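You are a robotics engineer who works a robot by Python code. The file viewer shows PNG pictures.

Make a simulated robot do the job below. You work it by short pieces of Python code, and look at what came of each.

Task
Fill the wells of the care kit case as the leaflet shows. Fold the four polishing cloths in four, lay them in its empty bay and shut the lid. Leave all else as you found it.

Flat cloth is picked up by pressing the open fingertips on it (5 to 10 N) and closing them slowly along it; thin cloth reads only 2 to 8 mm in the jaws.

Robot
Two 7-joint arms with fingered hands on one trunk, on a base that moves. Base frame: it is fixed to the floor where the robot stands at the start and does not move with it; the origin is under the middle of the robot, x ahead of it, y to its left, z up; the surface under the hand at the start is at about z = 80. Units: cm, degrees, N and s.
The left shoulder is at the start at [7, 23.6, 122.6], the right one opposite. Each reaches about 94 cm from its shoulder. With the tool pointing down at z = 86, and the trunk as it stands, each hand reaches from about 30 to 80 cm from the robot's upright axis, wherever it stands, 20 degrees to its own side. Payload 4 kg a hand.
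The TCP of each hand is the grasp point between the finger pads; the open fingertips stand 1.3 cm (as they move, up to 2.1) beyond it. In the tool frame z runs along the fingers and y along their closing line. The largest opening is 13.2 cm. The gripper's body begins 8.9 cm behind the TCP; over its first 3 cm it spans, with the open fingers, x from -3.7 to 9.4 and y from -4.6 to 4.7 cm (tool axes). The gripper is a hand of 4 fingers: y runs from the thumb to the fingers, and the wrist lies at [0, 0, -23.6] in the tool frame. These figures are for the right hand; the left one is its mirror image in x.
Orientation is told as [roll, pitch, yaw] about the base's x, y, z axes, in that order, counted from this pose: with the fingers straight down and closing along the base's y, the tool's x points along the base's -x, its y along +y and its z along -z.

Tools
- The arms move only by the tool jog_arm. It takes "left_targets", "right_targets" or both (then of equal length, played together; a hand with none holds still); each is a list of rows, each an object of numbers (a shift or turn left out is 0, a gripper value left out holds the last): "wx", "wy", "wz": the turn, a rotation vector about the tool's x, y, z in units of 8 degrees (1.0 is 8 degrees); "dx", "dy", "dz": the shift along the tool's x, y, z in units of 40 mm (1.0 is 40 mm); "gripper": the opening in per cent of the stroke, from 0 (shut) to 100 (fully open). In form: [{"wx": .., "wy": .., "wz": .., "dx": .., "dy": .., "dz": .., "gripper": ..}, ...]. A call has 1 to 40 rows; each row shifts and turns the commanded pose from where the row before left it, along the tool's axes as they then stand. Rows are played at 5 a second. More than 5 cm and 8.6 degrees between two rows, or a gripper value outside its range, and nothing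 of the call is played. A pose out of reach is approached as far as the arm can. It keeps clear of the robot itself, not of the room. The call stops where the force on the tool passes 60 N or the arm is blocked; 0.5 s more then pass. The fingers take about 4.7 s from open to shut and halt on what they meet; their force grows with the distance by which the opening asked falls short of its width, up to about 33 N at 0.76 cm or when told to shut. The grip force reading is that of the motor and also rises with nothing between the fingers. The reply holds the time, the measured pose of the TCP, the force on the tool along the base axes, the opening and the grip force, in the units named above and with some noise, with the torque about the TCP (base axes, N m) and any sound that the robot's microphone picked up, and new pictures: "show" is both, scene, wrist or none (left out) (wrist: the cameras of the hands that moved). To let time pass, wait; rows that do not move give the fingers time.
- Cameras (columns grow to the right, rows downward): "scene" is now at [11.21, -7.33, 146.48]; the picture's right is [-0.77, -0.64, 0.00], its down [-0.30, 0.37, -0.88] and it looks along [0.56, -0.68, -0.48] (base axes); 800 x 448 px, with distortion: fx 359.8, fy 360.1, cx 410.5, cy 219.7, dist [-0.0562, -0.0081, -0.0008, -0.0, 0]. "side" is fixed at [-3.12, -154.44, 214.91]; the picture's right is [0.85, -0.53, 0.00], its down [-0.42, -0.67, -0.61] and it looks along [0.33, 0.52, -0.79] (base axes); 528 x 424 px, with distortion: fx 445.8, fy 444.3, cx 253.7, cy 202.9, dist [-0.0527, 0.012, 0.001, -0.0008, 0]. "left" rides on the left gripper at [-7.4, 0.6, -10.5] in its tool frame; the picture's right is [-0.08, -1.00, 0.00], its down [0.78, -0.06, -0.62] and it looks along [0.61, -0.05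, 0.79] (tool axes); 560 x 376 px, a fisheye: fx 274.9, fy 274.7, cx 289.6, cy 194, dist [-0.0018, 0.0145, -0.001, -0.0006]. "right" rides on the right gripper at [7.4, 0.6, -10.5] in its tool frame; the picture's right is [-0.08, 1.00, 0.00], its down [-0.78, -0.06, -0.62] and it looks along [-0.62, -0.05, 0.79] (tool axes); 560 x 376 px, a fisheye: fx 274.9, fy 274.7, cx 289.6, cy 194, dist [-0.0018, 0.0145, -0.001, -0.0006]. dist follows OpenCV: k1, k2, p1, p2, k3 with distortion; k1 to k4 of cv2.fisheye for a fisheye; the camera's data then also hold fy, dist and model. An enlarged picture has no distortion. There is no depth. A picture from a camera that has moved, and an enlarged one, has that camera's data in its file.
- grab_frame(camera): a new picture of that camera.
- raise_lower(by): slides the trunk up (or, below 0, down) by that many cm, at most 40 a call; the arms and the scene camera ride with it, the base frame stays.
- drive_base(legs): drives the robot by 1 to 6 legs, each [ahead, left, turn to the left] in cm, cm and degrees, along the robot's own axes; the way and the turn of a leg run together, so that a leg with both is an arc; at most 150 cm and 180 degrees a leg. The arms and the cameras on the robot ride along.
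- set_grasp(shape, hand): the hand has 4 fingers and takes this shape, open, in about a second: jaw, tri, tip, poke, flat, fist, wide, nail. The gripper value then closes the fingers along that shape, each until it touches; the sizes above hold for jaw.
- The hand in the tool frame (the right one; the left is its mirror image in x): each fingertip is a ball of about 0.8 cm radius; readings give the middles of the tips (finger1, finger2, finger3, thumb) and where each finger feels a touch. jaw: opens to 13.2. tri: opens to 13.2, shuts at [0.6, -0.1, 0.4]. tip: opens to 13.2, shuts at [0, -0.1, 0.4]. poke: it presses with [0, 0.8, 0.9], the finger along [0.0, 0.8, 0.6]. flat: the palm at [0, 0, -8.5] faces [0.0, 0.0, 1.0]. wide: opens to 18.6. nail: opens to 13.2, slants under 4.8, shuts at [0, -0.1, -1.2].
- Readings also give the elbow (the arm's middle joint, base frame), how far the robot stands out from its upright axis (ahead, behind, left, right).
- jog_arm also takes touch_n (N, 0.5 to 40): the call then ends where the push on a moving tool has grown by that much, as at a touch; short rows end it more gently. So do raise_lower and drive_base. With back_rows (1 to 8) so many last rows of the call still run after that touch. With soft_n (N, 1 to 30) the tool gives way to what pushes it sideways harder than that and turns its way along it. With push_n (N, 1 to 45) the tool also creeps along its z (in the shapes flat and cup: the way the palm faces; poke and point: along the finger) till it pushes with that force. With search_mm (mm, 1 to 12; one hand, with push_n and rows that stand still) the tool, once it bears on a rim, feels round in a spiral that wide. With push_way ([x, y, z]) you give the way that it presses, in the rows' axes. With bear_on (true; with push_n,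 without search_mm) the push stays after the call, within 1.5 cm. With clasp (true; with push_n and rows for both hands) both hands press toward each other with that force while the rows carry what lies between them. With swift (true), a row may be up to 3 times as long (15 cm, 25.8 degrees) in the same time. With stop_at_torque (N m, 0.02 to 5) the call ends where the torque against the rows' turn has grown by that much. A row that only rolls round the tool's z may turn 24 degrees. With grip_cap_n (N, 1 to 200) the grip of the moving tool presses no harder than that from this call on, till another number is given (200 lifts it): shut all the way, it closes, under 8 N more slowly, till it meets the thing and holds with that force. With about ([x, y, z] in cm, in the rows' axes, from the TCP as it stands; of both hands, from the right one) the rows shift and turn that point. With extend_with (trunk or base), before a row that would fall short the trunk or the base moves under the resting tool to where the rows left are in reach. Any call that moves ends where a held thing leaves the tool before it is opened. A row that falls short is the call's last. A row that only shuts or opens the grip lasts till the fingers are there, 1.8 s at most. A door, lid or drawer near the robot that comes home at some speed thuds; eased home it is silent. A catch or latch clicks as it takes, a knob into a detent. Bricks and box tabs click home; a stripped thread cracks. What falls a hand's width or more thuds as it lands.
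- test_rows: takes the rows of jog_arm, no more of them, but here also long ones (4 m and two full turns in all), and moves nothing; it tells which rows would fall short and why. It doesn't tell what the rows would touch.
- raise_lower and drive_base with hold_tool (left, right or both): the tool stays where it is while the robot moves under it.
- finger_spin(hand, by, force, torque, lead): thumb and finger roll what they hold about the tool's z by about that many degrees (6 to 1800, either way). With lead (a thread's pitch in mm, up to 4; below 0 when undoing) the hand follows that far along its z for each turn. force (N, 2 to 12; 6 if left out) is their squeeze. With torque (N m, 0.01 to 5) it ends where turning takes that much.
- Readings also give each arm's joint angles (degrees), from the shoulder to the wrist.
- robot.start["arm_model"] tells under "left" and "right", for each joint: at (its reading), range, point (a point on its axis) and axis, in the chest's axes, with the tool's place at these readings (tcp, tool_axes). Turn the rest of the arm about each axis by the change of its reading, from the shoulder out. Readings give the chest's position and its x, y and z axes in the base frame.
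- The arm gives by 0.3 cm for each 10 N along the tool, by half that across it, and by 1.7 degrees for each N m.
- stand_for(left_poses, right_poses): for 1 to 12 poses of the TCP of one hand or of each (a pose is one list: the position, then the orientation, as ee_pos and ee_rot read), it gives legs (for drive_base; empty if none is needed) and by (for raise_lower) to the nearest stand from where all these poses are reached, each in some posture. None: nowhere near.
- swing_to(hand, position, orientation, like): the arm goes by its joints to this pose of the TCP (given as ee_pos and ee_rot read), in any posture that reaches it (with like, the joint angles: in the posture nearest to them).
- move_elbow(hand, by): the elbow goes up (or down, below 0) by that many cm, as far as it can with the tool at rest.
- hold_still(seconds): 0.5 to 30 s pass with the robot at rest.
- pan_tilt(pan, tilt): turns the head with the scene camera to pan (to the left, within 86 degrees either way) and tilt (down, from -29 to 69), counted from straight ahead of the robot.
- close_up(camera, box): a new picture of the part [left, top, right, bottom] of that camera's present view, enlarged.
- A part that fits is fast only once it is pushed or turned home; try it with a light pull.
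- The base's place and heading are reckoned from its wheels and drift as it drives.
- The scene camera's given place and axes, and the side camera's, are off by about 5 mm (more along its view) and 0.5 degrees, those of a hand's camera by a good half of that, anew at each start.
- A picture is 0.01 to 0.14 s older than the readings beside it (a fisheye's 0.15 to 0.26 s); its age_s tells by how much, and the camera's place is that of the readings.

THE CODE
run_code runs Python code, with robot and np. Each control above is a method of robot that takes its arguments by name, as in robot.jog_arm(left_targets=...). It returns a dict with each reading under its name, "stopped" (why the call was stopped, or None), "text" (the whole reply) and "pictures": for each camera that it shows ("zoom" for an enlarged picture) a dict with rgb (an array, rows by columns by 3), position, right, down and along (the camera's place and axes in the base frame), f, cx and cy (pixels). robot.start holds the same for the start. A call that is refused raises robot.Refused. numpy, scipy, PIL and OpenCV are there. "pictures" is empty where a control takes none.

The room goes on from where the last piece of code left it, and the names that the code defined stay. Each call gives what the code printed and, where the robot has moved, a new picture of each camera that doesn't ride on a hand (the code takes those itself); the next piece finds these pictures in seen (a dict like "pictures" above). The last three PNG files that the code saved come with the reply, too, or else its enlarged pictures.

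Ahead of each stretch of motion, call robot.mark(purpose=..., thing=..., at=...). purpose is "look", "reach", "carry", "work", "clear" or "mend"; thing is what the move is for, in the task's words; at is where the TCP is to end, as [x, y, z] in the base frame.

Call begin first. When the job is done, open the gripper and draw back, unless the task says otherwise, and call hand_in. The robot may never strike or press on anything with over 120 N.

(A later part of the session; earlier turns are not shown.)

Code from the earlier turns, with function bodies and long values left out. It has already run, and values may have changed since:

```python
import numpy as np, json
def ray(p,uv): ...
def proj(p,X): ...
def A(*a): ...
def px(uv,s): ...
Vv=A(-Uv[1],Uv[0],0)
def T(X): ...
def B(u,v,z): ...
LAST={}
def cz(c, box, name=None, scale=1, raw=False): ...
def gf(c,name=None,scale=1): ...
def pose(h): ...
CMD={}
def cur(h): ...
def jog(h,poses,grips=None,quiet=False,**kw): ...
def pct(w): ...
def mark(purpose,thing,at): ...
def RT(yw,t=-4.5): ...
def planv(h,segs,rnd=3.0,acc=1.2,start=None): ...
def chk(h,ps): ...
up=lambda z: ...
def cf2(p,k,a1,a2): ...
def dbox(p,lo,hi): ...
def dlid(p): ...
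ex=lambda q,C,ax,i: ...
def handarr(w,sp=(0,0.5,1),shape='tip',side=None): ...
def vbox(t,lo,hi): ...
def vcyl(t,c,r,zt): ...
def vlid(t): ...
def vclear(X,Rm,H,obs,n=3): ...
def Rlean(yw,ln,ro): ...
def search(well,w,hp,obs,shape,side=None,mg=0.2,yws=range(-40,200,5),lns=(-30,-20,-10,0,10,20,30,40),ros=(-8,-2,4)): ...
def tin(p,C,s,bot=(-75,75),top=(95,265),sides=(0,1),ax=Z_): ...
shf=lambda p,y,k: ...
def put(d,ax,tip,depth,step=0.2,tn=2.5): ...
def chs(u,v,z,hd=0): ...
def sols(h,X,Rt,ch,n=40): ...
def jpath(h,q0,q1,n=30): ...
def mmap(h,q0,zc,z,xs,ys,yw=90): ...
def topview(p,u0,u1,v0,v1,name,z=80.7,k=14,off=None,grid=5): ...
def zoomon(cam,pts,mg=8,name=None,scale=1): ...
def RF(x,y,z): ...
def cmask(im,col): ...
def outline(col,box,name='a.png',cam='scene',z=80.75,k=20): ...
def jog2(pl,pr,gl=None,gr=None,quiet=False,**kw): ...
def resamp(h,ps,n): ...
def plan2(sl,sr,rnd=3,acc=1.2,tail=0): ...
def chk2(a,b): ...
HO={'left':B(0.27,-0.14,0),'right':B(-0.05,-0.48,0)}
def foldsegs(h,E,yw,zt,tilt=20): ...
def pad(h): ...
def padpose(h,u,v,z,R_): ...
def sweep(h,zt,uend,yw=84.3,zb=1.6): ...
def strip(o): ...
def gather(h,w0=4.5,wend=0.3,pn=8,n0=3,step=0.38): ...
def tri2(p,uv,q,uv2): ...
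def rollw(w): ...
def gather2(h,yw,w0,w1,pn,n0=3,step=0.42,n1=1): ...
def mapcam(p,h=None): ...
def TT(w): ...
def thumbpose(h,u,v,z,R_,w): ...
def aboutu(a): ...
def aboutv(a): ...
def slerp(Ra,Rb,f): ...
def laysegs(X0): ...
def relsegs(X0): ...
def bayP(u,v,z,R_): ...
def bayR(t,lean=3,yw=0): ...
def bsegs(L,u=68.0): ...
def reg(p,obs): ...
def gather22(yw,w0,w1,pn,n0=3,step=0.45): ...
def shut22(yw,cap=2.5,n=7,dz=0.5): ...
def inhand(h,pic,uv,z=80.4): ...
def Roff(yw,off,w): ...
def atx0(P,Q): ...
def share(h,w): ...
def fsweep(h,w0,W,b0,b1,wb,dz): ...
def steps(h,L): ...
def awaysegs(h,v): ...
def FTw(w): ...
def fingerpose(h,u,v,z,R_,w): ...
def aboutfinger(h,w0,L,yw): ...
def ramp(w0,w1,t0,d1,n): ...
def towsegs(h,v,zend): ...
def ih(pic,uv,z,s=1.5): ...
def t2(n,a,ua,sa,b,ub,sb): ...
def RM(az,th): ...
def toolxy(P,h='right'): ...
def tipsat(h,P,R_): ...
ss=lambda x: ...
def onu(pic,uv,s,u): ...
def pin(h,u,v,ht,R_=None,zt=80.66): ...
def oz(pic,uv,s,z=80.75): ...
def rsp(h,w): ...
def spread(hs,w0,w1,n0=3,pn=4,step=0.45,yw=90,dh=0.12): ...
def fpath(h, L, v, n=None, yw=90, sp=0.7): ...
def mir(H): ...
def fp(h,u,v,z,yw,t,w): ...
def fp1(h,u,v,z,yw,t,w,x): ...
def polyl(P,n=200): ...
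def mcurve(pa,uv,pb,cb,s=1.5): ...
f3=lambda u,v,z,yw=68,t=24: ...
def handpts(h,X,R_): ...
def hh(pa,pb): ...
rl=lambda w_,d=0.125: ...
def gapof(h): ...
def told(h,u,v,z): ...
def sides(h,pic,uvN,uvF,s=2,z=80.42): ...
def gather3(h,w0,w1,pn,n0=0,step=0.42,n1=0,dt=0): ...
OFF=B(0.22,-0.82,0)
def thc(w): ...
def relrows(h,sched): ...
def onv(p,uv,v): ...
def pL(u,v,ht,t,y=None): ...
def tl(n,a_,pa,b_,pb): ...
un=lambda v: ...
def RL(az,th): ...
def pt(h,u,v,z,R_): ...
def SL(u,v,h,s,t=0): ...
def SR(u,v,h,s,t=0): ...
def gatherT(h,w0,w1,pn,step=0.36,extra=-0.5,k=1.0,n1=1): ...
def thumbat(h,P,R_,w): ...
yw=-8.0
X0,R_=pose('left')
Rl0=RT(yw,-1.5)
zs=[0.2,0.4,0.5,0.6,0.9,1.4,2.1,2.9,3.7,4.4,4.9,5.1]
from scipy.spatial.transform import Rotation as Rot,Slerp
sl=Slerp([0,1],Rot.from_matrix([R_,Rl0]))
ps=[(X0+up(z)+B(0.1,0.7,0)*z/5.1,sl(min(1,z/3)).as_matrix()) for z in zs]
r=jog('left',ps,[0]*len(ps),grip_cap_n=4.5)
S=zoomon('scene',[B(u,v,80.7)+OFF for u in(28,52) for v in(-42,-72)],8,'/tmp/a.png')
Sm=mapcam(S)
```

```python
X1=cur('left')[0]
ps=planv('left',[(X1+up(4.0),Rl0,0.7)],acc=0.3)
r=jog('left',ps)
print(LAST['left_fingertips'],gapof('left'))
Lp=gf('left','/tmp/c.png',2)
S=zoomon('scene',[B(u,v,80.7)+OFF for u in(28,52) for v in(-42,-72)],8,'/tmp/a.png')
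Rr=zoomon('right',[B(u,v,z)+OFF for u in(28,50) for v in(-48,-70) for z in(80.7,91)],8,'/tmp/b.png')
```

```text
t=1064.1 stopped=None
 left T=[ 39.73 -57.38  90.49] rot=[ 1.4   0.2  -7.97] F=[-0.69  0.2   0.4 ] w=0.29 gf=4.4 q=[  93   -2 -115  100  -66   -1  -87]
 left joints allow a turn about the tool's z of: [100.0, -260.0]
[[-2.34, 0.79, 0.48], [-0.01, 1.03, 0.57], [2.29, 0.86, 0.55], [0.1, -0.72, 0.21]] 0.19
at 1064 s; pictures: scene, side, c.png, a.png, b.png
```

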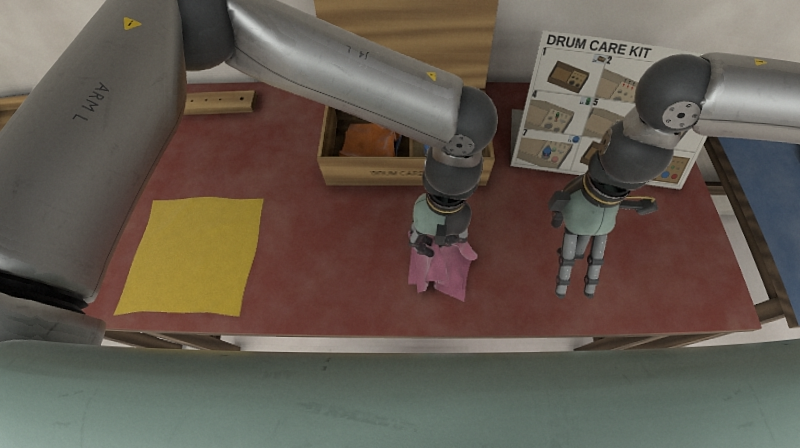

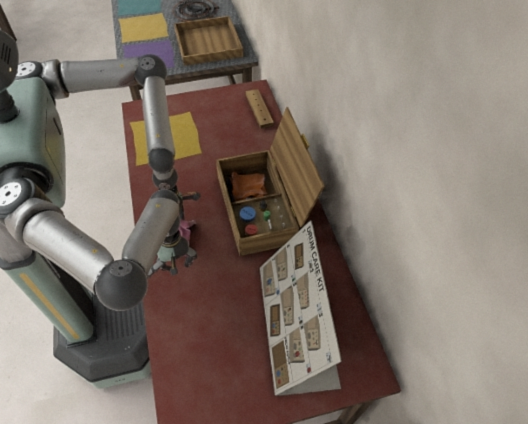

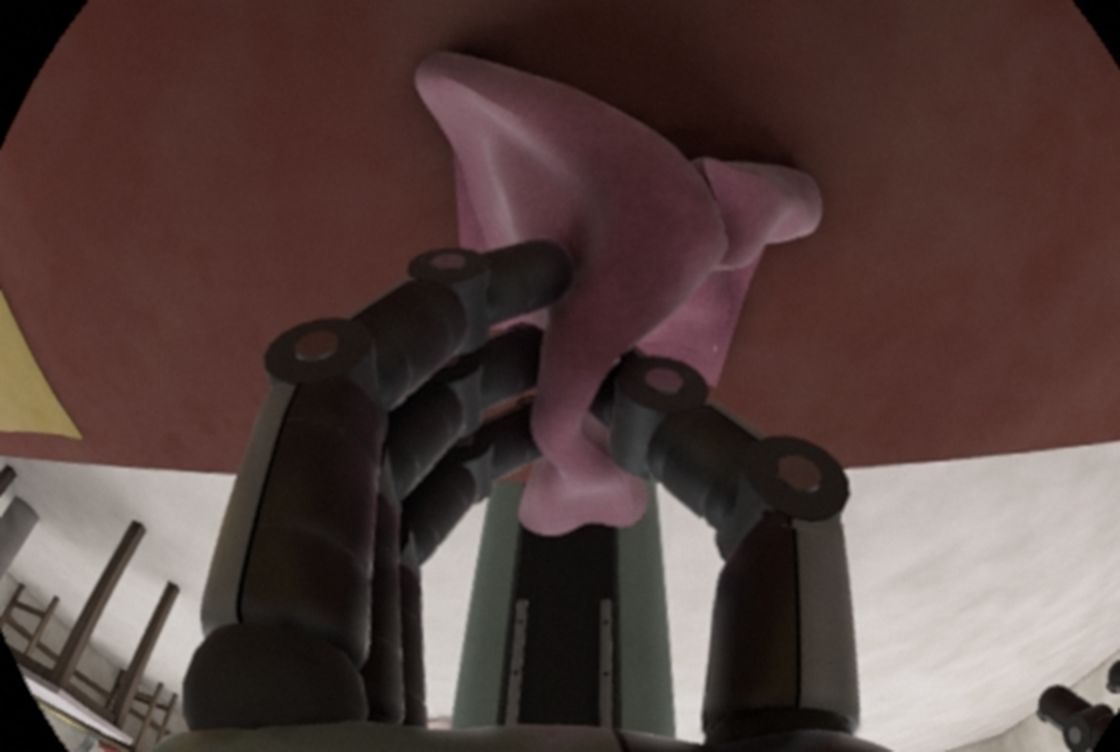

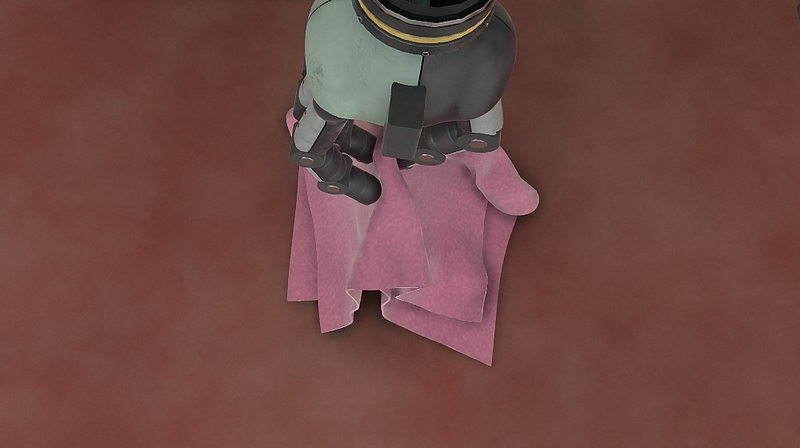

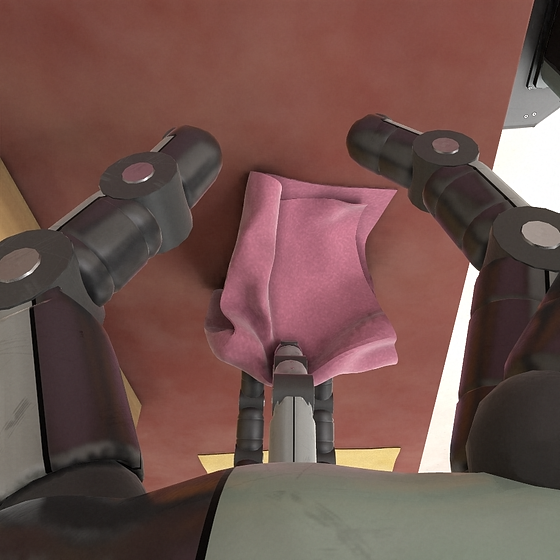

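```python
X1=cur('left')[0]
Rl1=RT(-4,-1.5)
ps=planv('left',[(X1+up(7.5)+B(0.3,1.0,0),Rl1,0.9)],acc=0.3)
r=jog('left',ps)
print(LAST['left_fingertips'],gapof('left'))
Lp=gf('left','/tmp/c.png',2)
S=zoomon('scene',[B(u,v,z)+OFF for u in(30,50) for v in(-46,-68) for z in (80.7,97)],8,'/tmp/a.png')
Rr=zoomon('right',[B(u,v,z)+OFF for u in(28,50) for v in(-52,-62) for z in(80.7,98)],8,'/tmp/b.png')
```

```text
t=1066.7 stopped=None
 left T=[ 40.14 -56.39  98.01] rot=[ 1.4   0.3  -3.77] F=[-0.79  0.17  0.3 ] w=0.29 gf=5.0 q=[ 103    2 -111  106  -68    7  -80]
 left joints allow a turn about the tool's z of: [100.0, -250.0]
[[-2.34, 0.79, 0.48], [-0.01, 1.03, 0.57], [2.29, 0.86, 0.55], [0.1, -0.72, 0.21]] 0.19
at 1068 s; pictures: scene, side, c.png, a.png, b.png
```

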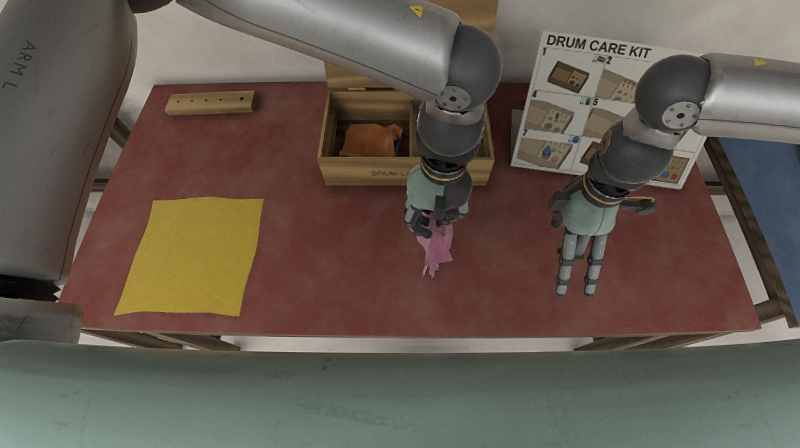

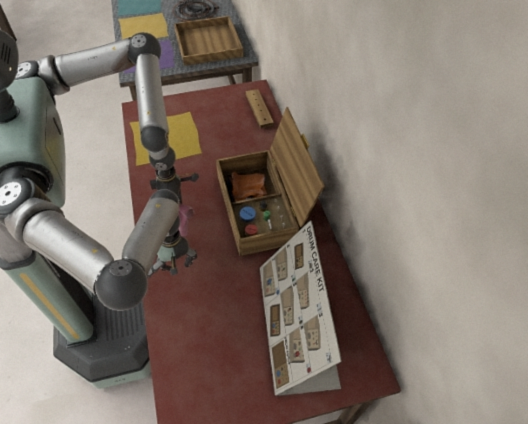

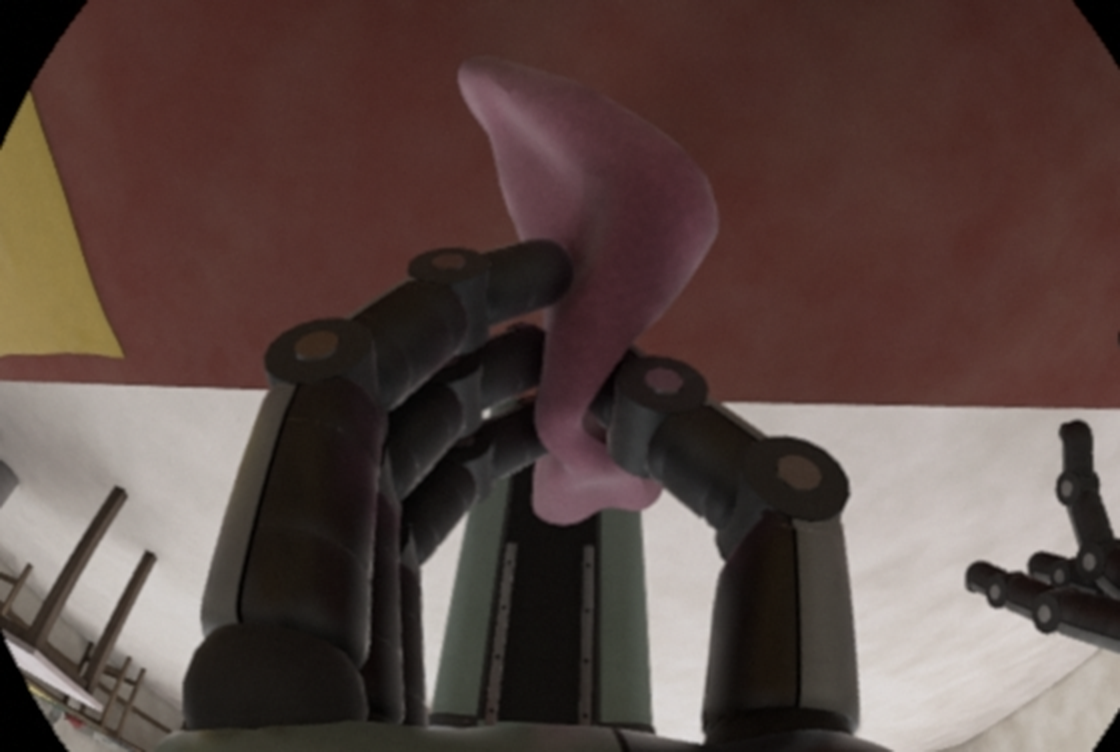

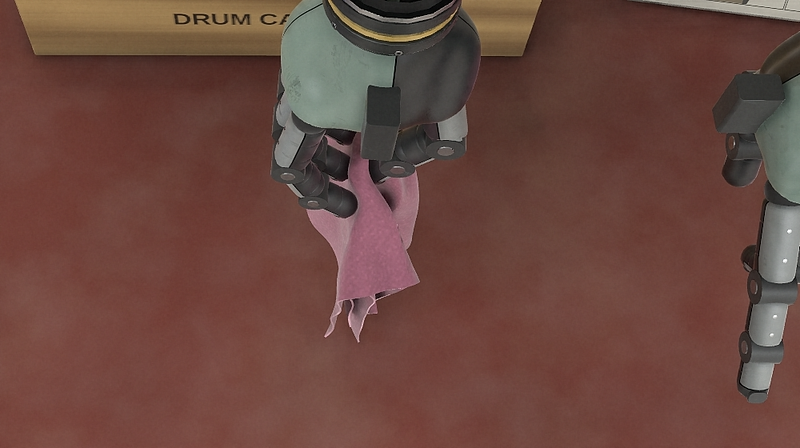

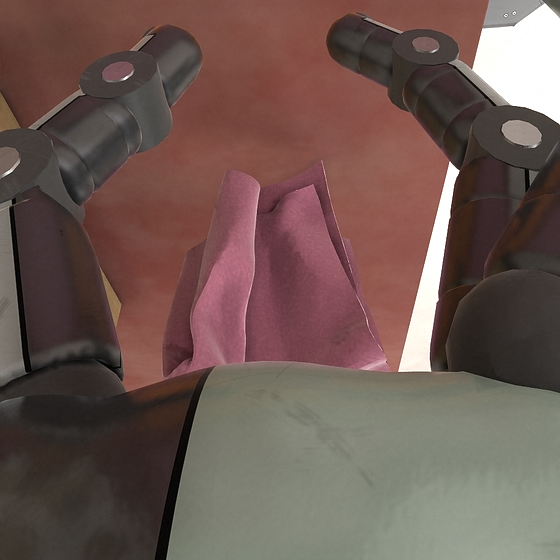

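```python
Xt,Rm=pose('left')
S=zoomon('scene',[B(u,v,z)+OFF for u in(32,48) for v in(-51,-60) for z in (83,97)],4,'/tmp/a.png')
Rr=zoomon('right',[B(u,v,z)+OFF for u in(31,49) for v in(-53,-59) for z in(82,92)],4,'/tmp/b.png')
Z2=zoomon('side',[B(u,v,z)+OFF for u in(30,50) for v in(-50,-62) for z in (81,99)],4,'/tmp/c.png')
```

```text
at 1068 s; pictures: a.png, b.png, c.png
```

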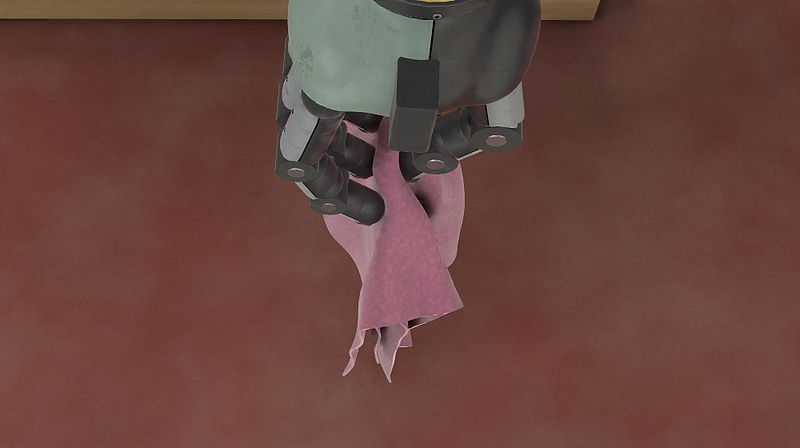

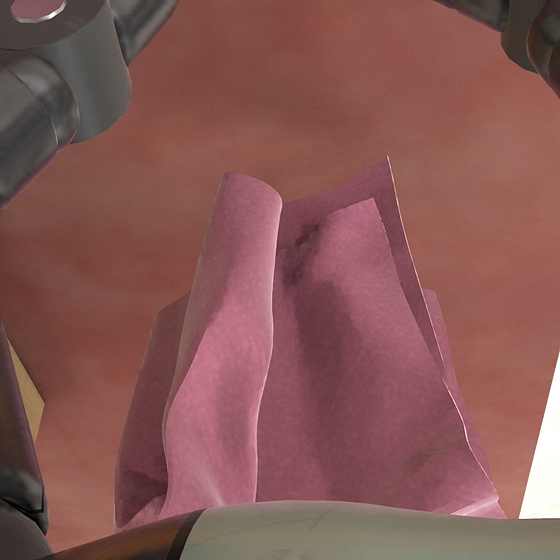

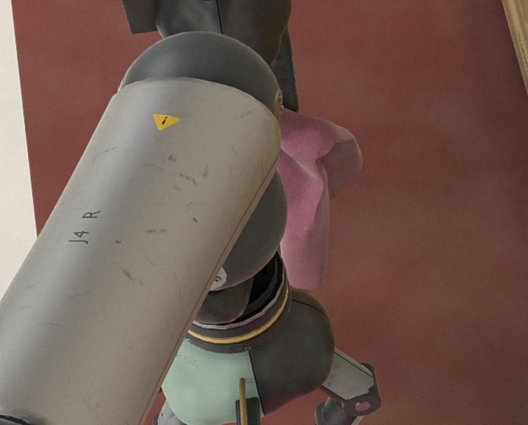

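```python
Sm=mapcam(S);Rp=mapcam(Rr,'right');Xt=pose('left')[0]-OFF-HO['left']+up(.35)
print(T(Xt))
tl('Rb',Sm,(390,383),Rp,(387,156))
tl('Rt',Sm,(412,346),Rp,(373,198))
tl('Lt',Sm,(343,376),Rp,(435,291))
# points seen by the right camera only: intersect with the plane v=const of the hanging half
def onv(p,uv,v):
    d=ray(p,px(uv,1));d=np.atleast_2d(d)[0];o=p['position'];t=(v-o@Vv)/(d@Vv);return T(o+t*d).round(2)
for n_,uv,v in(('R tube far',(224,174),-56.5),('R tube near',(281,198),-58),('L fold bottom',(160,311),-53.5),('L fold2',(188,293),-53.5),('hood',(116,510),-56)): print(n_,onv(Rp,uv,v))
```

```text
[ 39.65 -55.43  98.36]
Rb [ 34.96 -56.03  81.85] 0.21
  tool [ 4.56 -1.31 16.51]
Rt [ 35.86 -57.01  85.01] 0.2
  tool [ 3.61 -2.15 13.32]
Lt [ 33.49 -53.4   87.34] 0.19
  tool [ 6.23  1.35 11.09]
R tube far [ 42.69 -56.5   82.84]
R tube near [ 39.9  -58.    85.62]
L fold bottom [ 45.64 -53.5   87.76]
L fold2 [ 44.48 -53.5   86.95]
hood [ 45.54 -56.    96.5 ]
at 1068 s; pictures: none, as the robot has not moved
```

```python
Rl2=RT(82,0);Xl2=told('left',41,-47.5,106)
pl=planv('left',[(Xl2,Rl2,2.4)],acc=0.5);print(len(pl),chk('left',pl))
cor=Xl2-OFF-HO['left']+up(.35)+Rl2@A(4.56,-1.31,16.51);print('corner',T(cor))
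for th in(55,65,75):
    Rp_=RM(-8,th);tg=tipsat('right',cor+B(0.1,0.9,1.1),Rp_)
    pre=tg-Rp_[:,2]*5
    pr=planv('right',[(pre,Rp_,3.0)],acc=1.0);print(th,len(pr),chk('right',pr+planv('right',[(tg,Rp_,2)],start=pr[-1])),hh((Xl2,Rl2),(tg,Rp_)))
```

```text
24 True
corner [ 41.66 -52.2   89.84]
55 13 True (np.float64(9.24), 'sidetip', 'sidel3')
65 15 True (np.float64(10.2), 'sidenail', 'sidePIP')
75 17 True (np.float64(10.83), 'sidenail', 'sideDIP')
at 1068 s; pictures: scene, side
```

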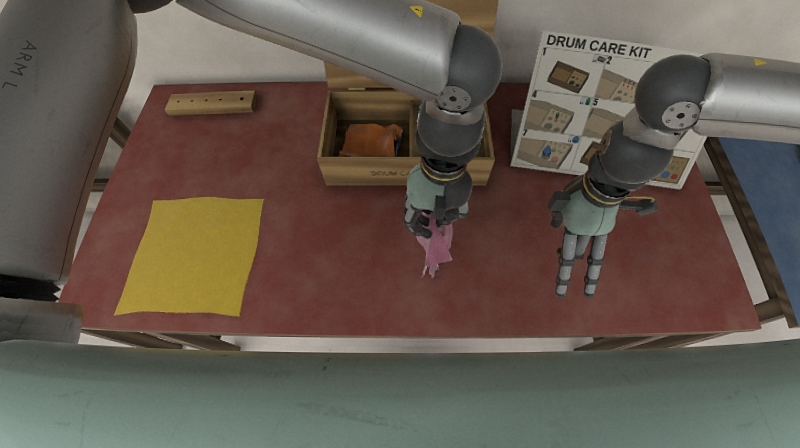

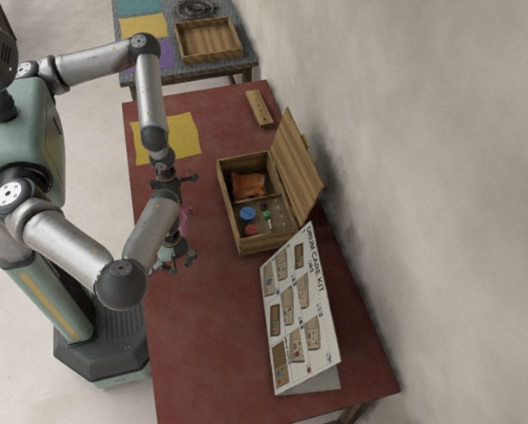

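```python
Rp_=RM(-8,68);tg=tipsat('right',cor+B(0.1,0.9,1.1),Rp_);pre=tg-Rp_[:,2]*5.5
mark('mend','pink cloth corner',tg)
pl,pr=plan2([(Xl2,Rl2,2.6)],[(pre,Rp_,2.2)],acc=0.5,tail=2)
print(len(pl),chk('left',pl),chk('right',pr),min(hh(a,b)[0] for a,b in zip(pl,pr)))
r=jog2(pl,pr,[None]*len(pl),[pct(3.0)]*len(pl))
print(gapof('left'),LAST['left_finger_force'])
S=zoomon('scene',[B(u,v,z)+OFF for u in(36,46) for v in(-38,-62) for z in (88,106)],6,'/tmp/a.png')
Rr=gf('right','/tmp/b.png',2)
Lp=gf('left','/tmp/c.png',2)
```

```text
25 True True 10.74
t=1072.6 stopped=None
 left T=[ 41.61 -48.37 105.71] rot=[ 0.   -0.1  82.13] F=[-0.91  0.23  0.5 ] w=0.29 gf=4.7 q=[ 113   17 -110  118  -69   14    2]
 right T=[ 41.2  -57.92  92.85] rot=[ -0.4  -68.1   82.43] F=[0.96 0.62 0.  ] w=2.91 gf=0.2 q=[  63   60 -112  112    0   19  -43]
 left joints allow a turn about the tool's z of: [180.0, -170.0]
 right joints allow a turn about the tool's z of: [220.0, -140.0]
0.19 4.7
at 1074 s; pictures: scene, side, a.png, b.png, c.png
```

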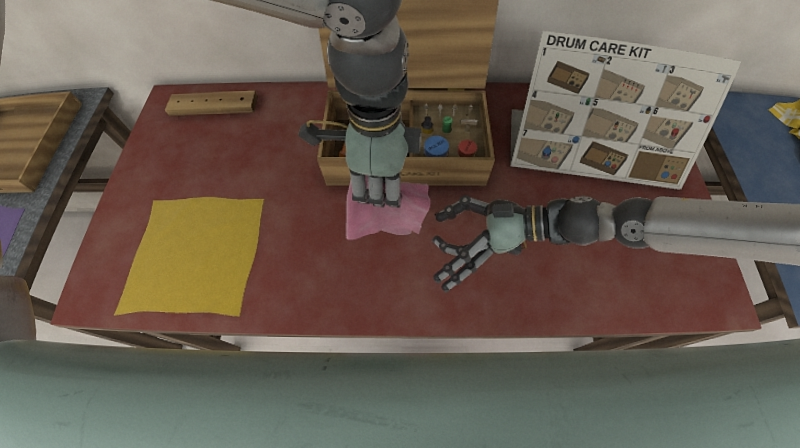

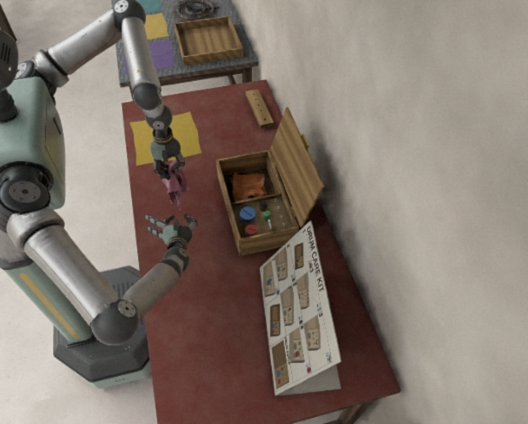

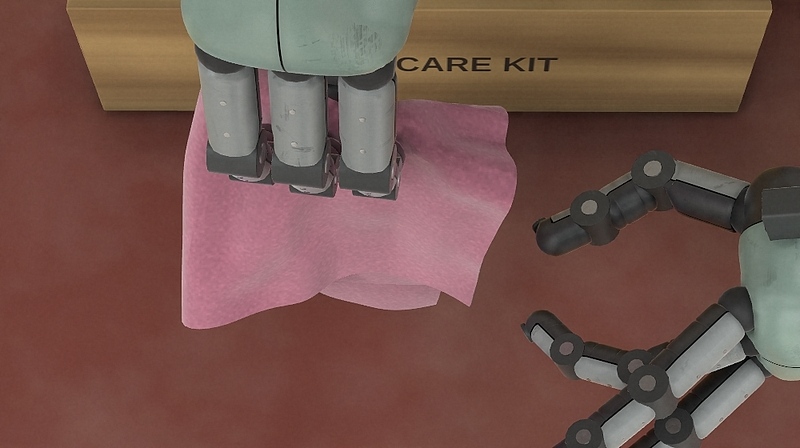

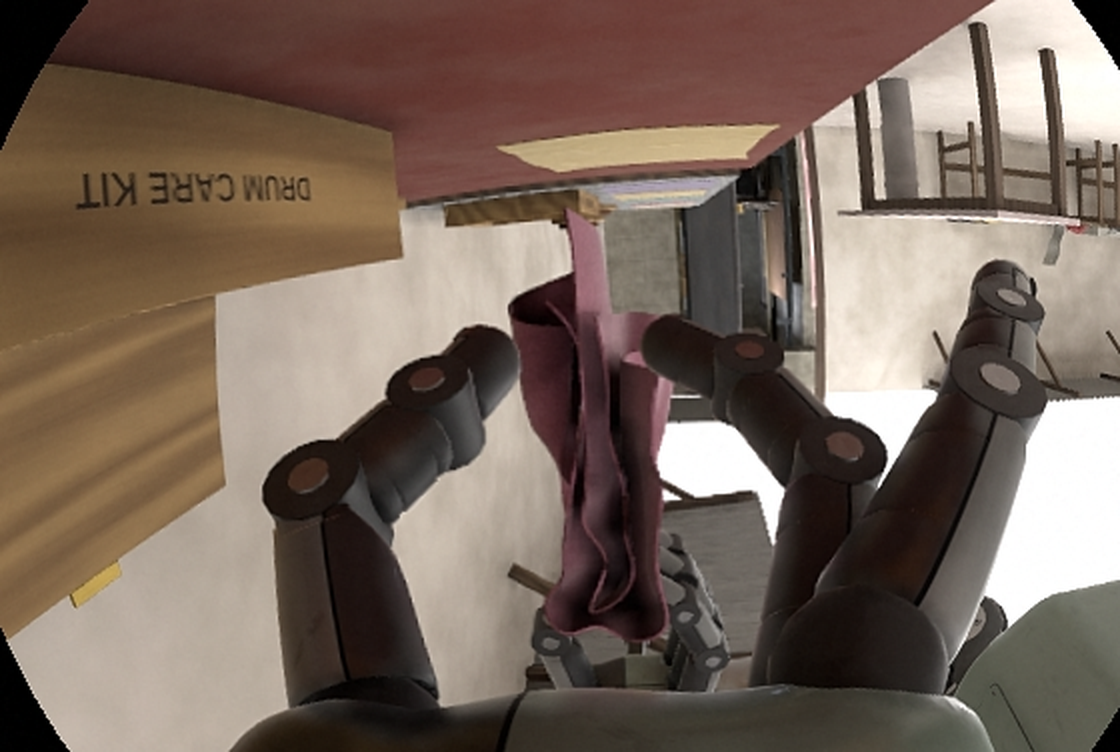

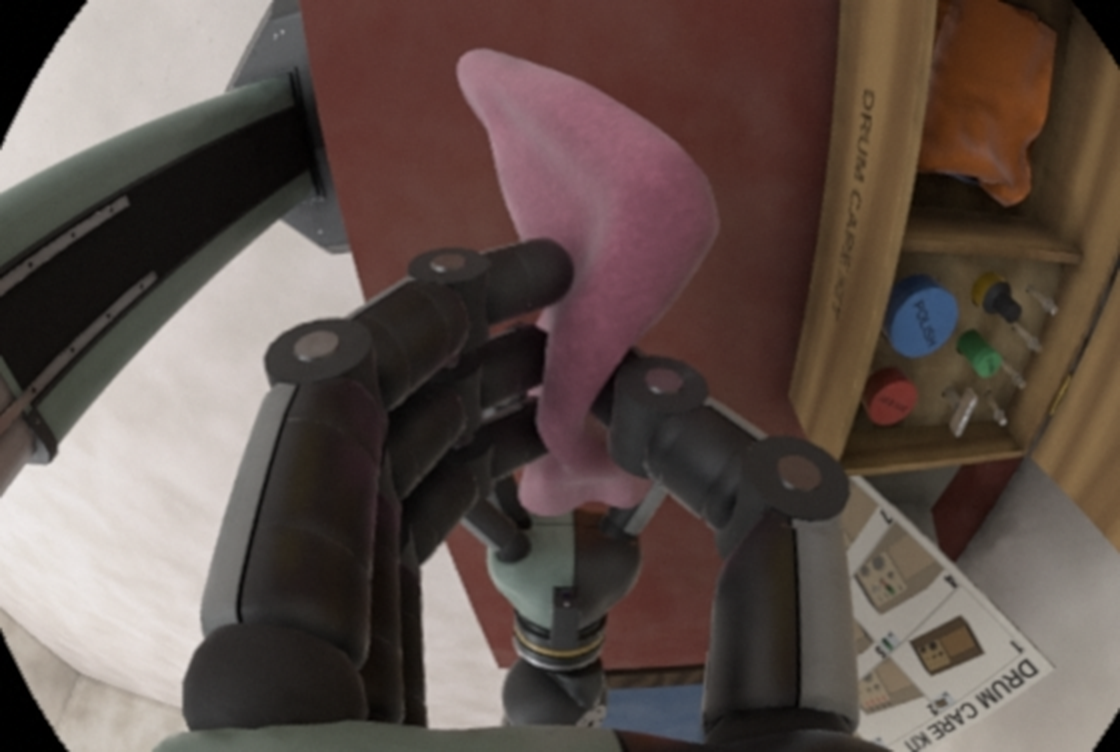

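```python
Rr=cz('right',[240,95,360,330],'/tmp/b.png')
Z2=zoomon('side',[B(u,v,z)+OFF for u in(37,46) for v in(-42,-60) for z in (88,106)],2,'/tmp/c.png')
S=zoomon('scene',[B(u,v,z)+OFF for u in(38,44) for v in(-46,-58) for z in (88,98)],3,'/tmp/a.png')
```

```text
at 1074 s; pictures: b.png, c.png, a.png
```

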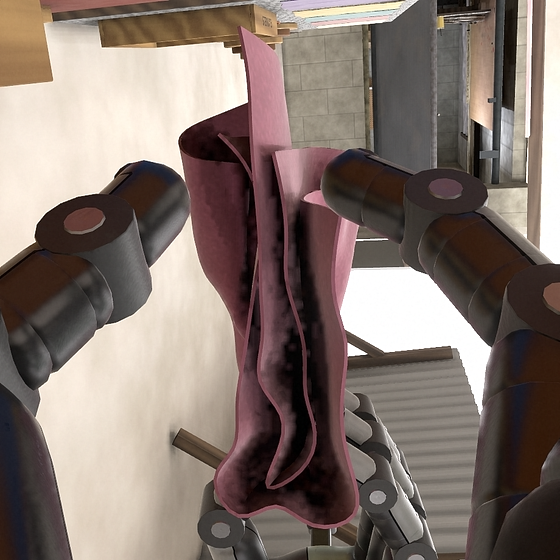

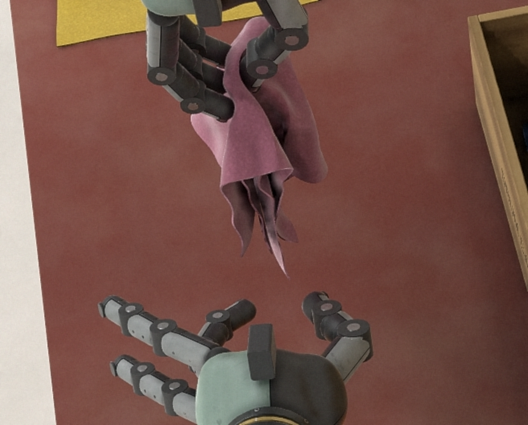

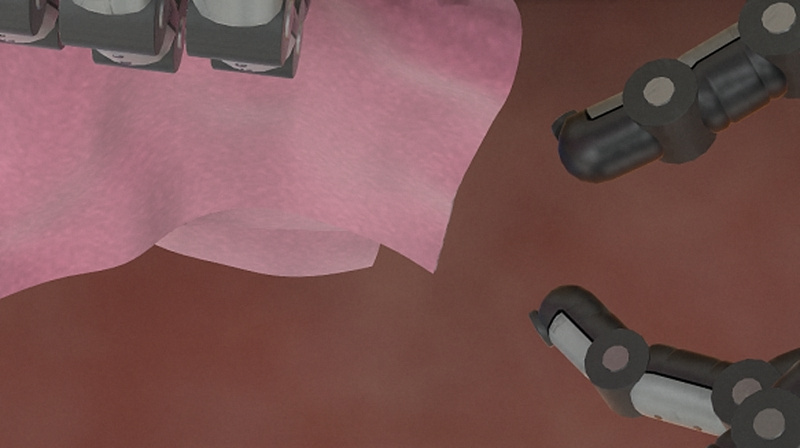

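```python
Sm=mapcam(S);Rp=mapcam(Rr,'right');Zm=mapcam(Z2);Xt,Rm=pose('right');Xt=Xt-OFF-HO['right']+up(.35)
print('right tcp',T(Xt))
cRb=tl('Rb',Zm,(288,278),Rp,(241,26))
cRt=tl('Rt',Zm,(297,242),Rp,(219,133))
cLt=tl('Lt side',Zm,(241,258),Rp,(304,194))
cLt=tl('Lt scene',Sm,(434,273),Rp,(304,194))
cLb=tl('Lb scene',Sm,(372,265),Rp,(274,152))
# check of the side camera: right thumb tip
tp=Xt+Rm@A(*LAST['right_fingertips'][3]);print('thumb in side',proj(Zm,tp),'scene',proj(Sm,tp),'finger',proj(Zm,Xt+Rm@A(*LAST['right_fingertips'][1])),proj(Sm,Xt+Rm@A(*LAST['right_fingertips'][1])))
```

```text
right tcp [ 41.03 -56.62  93.2 ]
Rb [ 42.01 -50.46  89.08] 0.08
  tool [ 1.5  -0.11  7.32]
Rt [ 43.1  -50.09  92.31] 0.09
  tool [-1.69 -1.15  6.6 ]
Lt side [ 39.3  -51.95  94.13] 1.04
  tool [-2.51  2.35  3.72]
Lt scene [ 39.65 -52.87  93.52] 0.66
  tool [-1.62  1.88  3.15]
Lb scene [ 40.41 -51.38  92.41] 0.9
  tool [-1.18  1.34  5.03]
thumb in side [317.83 310.49] scene [584.9  138.97] finger [244.51 314.77] [555.51 312.58]
at 1074 s; pictures: none, as the robot has not moved
```

```python
tg=tipsat('right',B(41.8,-49.3,90.15),Rp_)
mark('mend','pink cloth corner',tg)
ps=planv('right',[(tg-Rp_[:,2]*2.5-up(0.5),Rp_,1.6),(tg,Rp_,1.0)],rnd=1.5,acc=0.7)
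n=len(ps);g=[pct(3.0)]*(n-1)+[pct(2.6)]
ps+= [ps[-1]]*2;g+=[0,0]
r=jog('right',ps,g,grip_cap_n=8.5)
print(gapof('right'),LAST['right_fingertips'],LAST['left_finger_force'])
Rr=cz('right',[200,95,400,300],'/tmp/b.png')
Z2=zoomon('side',[B(u,v,z)+OFF for u in(37,46) for v in(-42,-60) for z in (88,106)],2,'/tmp/c.png')
```

```text
t=1077.4 stopped=None
 right T=[ 41.91 -50.85  90.03] rot=[ -0.5  -68.    82.43] F=[0.33 0.63 0.  ] w=0.0 gf=8.5 q=[  60   48 -112  107    4   12  -41]
 right joints allow a turn about the tool's z of: [230.0, -140.0]
-0.11 [[2.35, 10.15, -1.14], [-0.01, 0.58, 0.71], [-2.29, 9.96, -0.99], [-0.03, -0.89, 0.49]] 4.4
at 1078 s; pictures: scene, side, b.png, c.png
```

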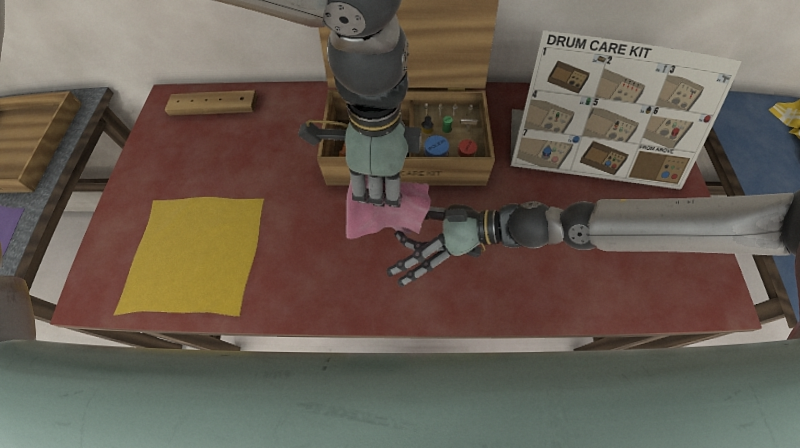

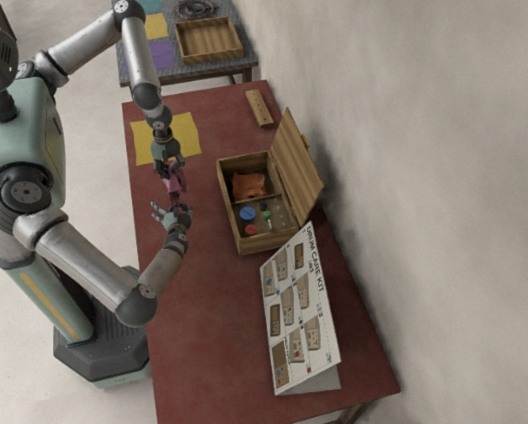

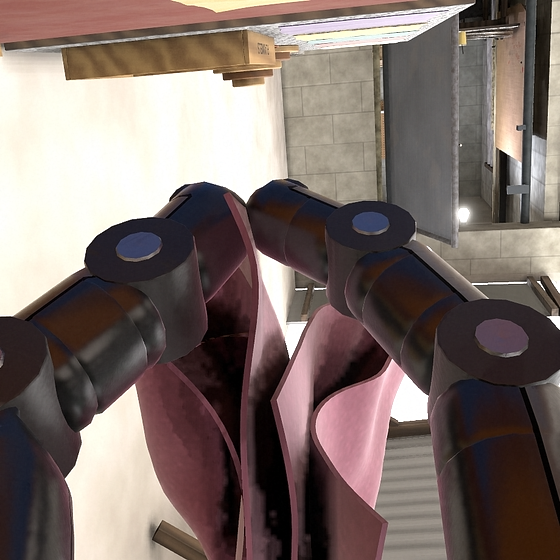

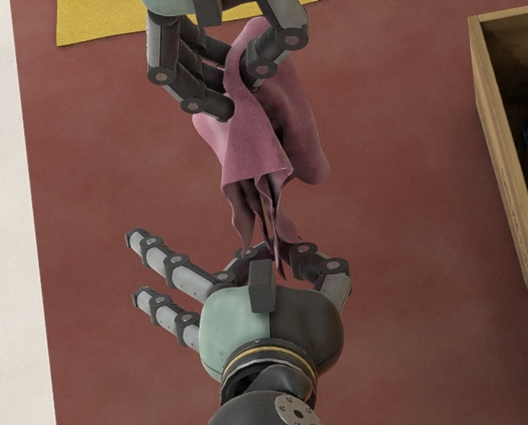

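```python
tg2=tg+B(-0.05,0.35,0.85)
ps=[(tg,Rp_),(tg,Rp_),(tg+(tg2-tg)*0.3,Rp_),(tg+(tg2-tg)*0.75,Rp_),(tg2,Rp_),(tg2,Rp_)]
r=jog('right',ps,[pct(1.0),pct(1.8),pct(1.8),None,None,None])
Rr=cz('right',[200,95,400,300],'/tmp/b.png')
Z2=zoomon('side',[B(u,v,z)+OFF for u in(38,45) for v in(-46,-56) for z in (88,96)],2,'/tmp/c.png');print(LAST['right_fingertips'])
```

```text
t=1080.9 stopped=None
 right T=[ 41.91 -50.54  90.86] rot=[ -0.5  -68.    82.43] F=[ 0.58  0.5  -0.3 ] w=1.7 gf=0.1 q=[  60   48 -111  108    3   12  -41]
 right joints allow a turn about the tool's z of: [230.0, -140.0]
[[2.34, 10.22, -1.33], [0.0, 1.67, 0.59], [-2.29, 10.35, -1.14], [-0.01, -1.85, 0.39]]
at 1081 s; pictures: scene, side, b.png, c.png
```

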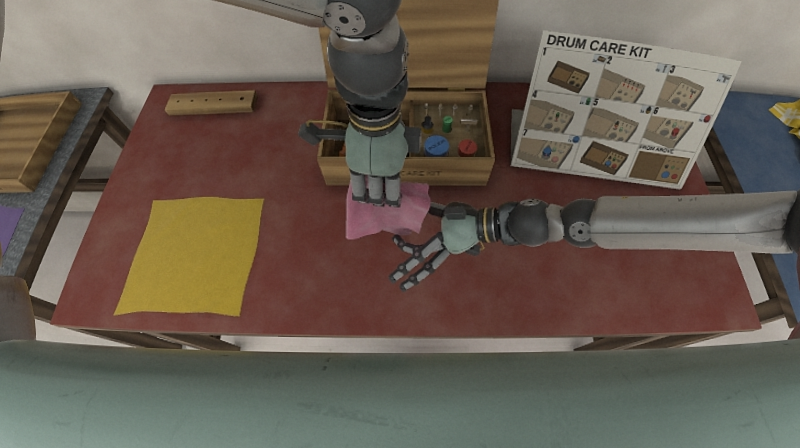

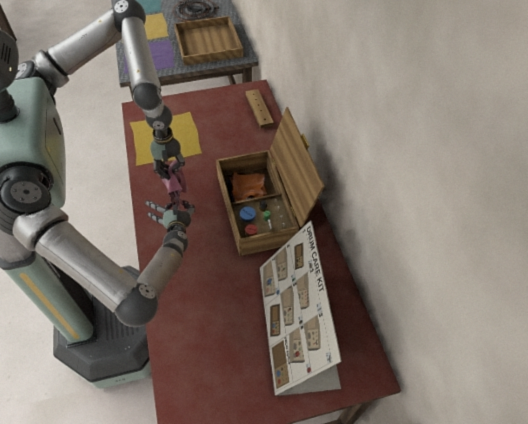

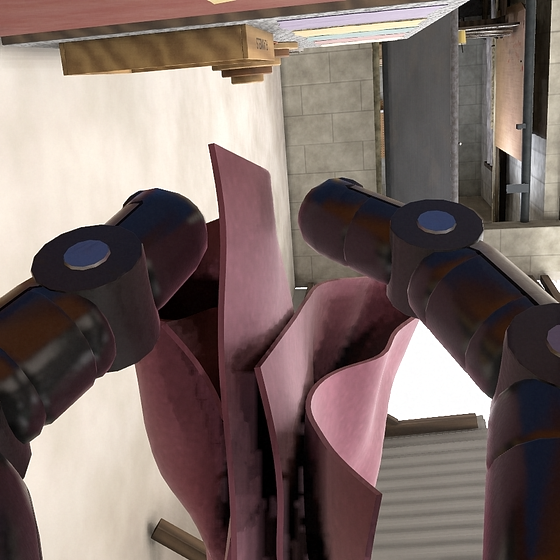

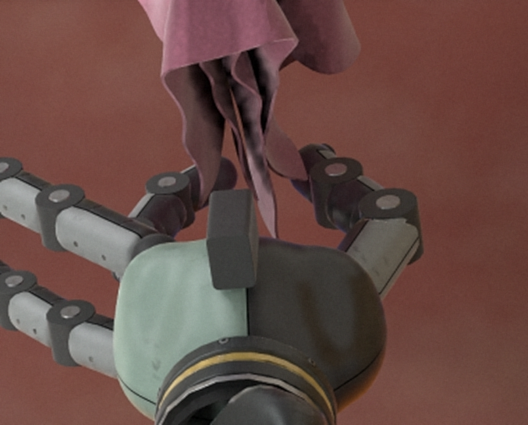

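```python
r=jog('right',[(tg2,Rp_)]*2,[0,0],grip_cap_n=8.5)
print(gapof('right'),LAST['right_fingertips'],LAST['left_finger_force'])
Rr=cz('right',[200,95,400,300],'/tmp/b.png')
```

```text
t=1083.0 stopped=None
 right T=[ 41.91 -50.55  90.86] rot=[ -0.4  -68.    82.43] F=[ 0.77  0.56 -0.3 ] w=0.0 gf=8.4 q=[  60   48 -111  108    3   12  -41]
 right joints allow a turn about the tool's z of: [230.0, -140.0]
0.18 [[2.24, 8.8, -0.16], [0.03, 0.69, 0.73], [-2.38, 8.96, -0.23], [0.06, -1.07, 0.49]] 4.7
at 1083 s; pictures: scene, side, b.png
```

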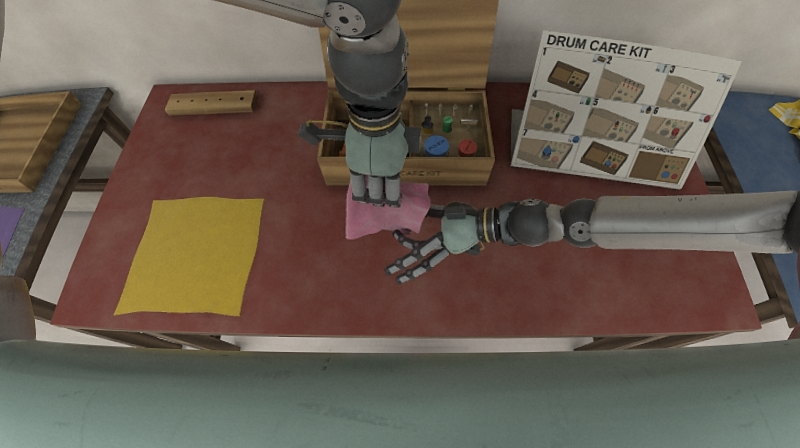

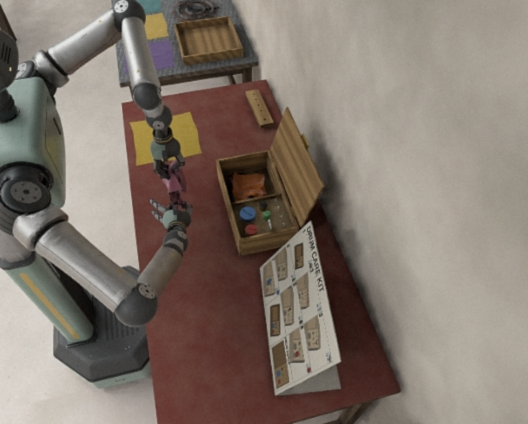

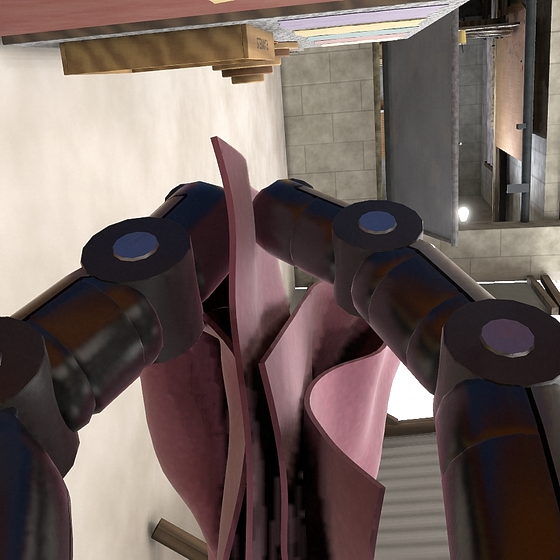

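```python
Ra=RM(-6,45);Rb_=RM(0,12)
sr=[(tipsat('right',B(42,-57.5,97),Ra),Ra,2.0),(tipsat('right',B(42.5,-60,108),RM(-3,28)),RM(-3,28),2.6),(tipsat('right',B(43,-60,119.5),Rb_),Rb_,2.4)]
pr=planv('right',sr,rnd=5,acc=0.7)
Xl,Rl=cur('left')
k0=9
RLp=RL(0,55)
pl=[(Xl,Rl)]*k0+planv('left',[(Xl+B(0,3,2.0),RL(-6,8),1.6),(tipsat('left',B(42,-38,100),RLp),RLp,3.0)],rnd=3,acc=0.9)
n=max(len(pl),len(pr));pl=pl+[pl[-1]]*(n-len(pl));pr=pr+[pr[-1]]*(n-len(pr))
print(n,chk('left',pl),chk('right',pr),[hh(a,b)[0] for a,b in zip(pl,pr)])
print([round(np.linalg.norm(a[0]-b[0]),1) for a,b in zip(pl,pr)])
```

```text
24 True True [np.float64(9.37), np.float64(8.97), np.float64(8.46), np.float64(8.09), np.float64(7.88), np.float64(7.71), np.float64(7.45), np.float64(7.07), np.float64(6.67), np.float64(6.81), np.float64(7.7), np.float64(8.91), np.float64(10.1), np.float64(11.53), np.float64(13.24), np.float64(15.1), np.float64(16.98), np.float64(19.05), np.float64(20.67), np.float64(21.85), np.float64(22.9), np.float64(23.73), np.float64(24.26), np.float64(24.47)]
[np.float64(15.2), np.float64(14.8), np.float64(14.3), np.float64(13.9), np.float64(13.6), np.float64(13.5), np.float64(13.3), np.float64(13.1), np.float64(12.8), np.float64(12.8), np.float64(13.7), np.float64(14.9), np.float64(15.9), np.float64(17.2), np.float64(19.0), np.float64(21.0), np.float64(23.1), np.float64(24.9), np.float64(26.3), np.float64(27.4), np.float64(28.5), np.float64(29.4), np.float64(29.9), np.float64(30.1)]
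at 1083 s; pictures: scene, side
```

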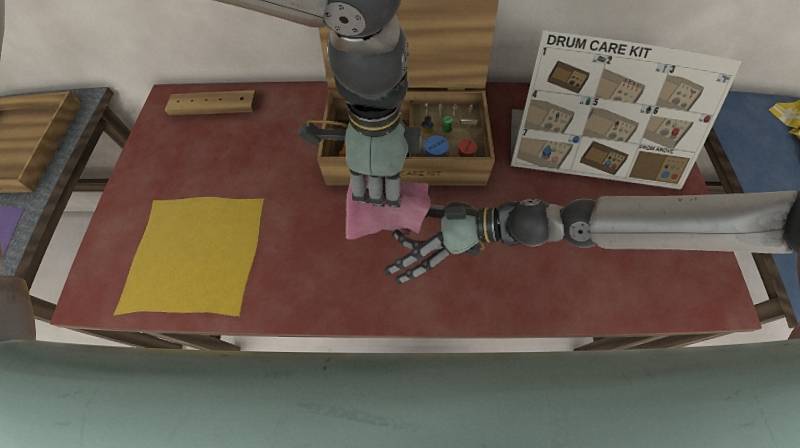

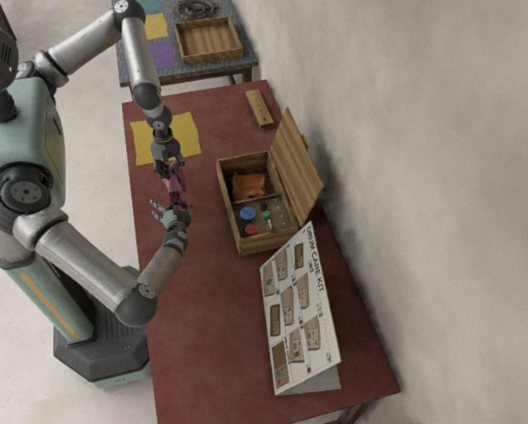

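```python
mark('mend','pink cloth',pr[-1][0])
gl=[None]*8+[pct(min(0.7+0.6*i,4.5)) for i in range(n-8)]
r=jog2(pl,pr,gl,[None]*n)
print(gapof('right'))
S=zoomon('scene',[B(u,v,z)+OFF for u in(36,50) for v in(-40,-70) for z in (82,118)],6,'/tmp/a.png')
Lp=gf('left','/tmp/c.png',2)
Z2=zoomon('side',[B(u,v,z)+OFF for u in(34,52) for v in(-42,-68) for z in (82,120)],2,'/tmp/b.png')
```

```text
t=1088.8 stopped=None
 left T=[ 42.54 -38.62  99.52] rot=[ 0.5  55.   90.63] F=[-0.59  0.55  0.4 ] w=4.45 gf=0.0 q=[  87   70 -115  117  -26   26  -40]
 right T=[ 43.07 -61.31 119.56] rot=[ -0.2  -12.3   90.03] F=[-0.09  0.6  -0.1 ] w=0.0 gf=8.4 q=[ 127   38 -103  121  -70   30   -1]
 left joints allow a turn about the tool's z of: [130.0, -210.0]
 right joints allow a turn about the tool's z of: [170.0, -170.0]
0.18
at 1090 s; pictures: scene, side, a.png, c.png, b.png
```

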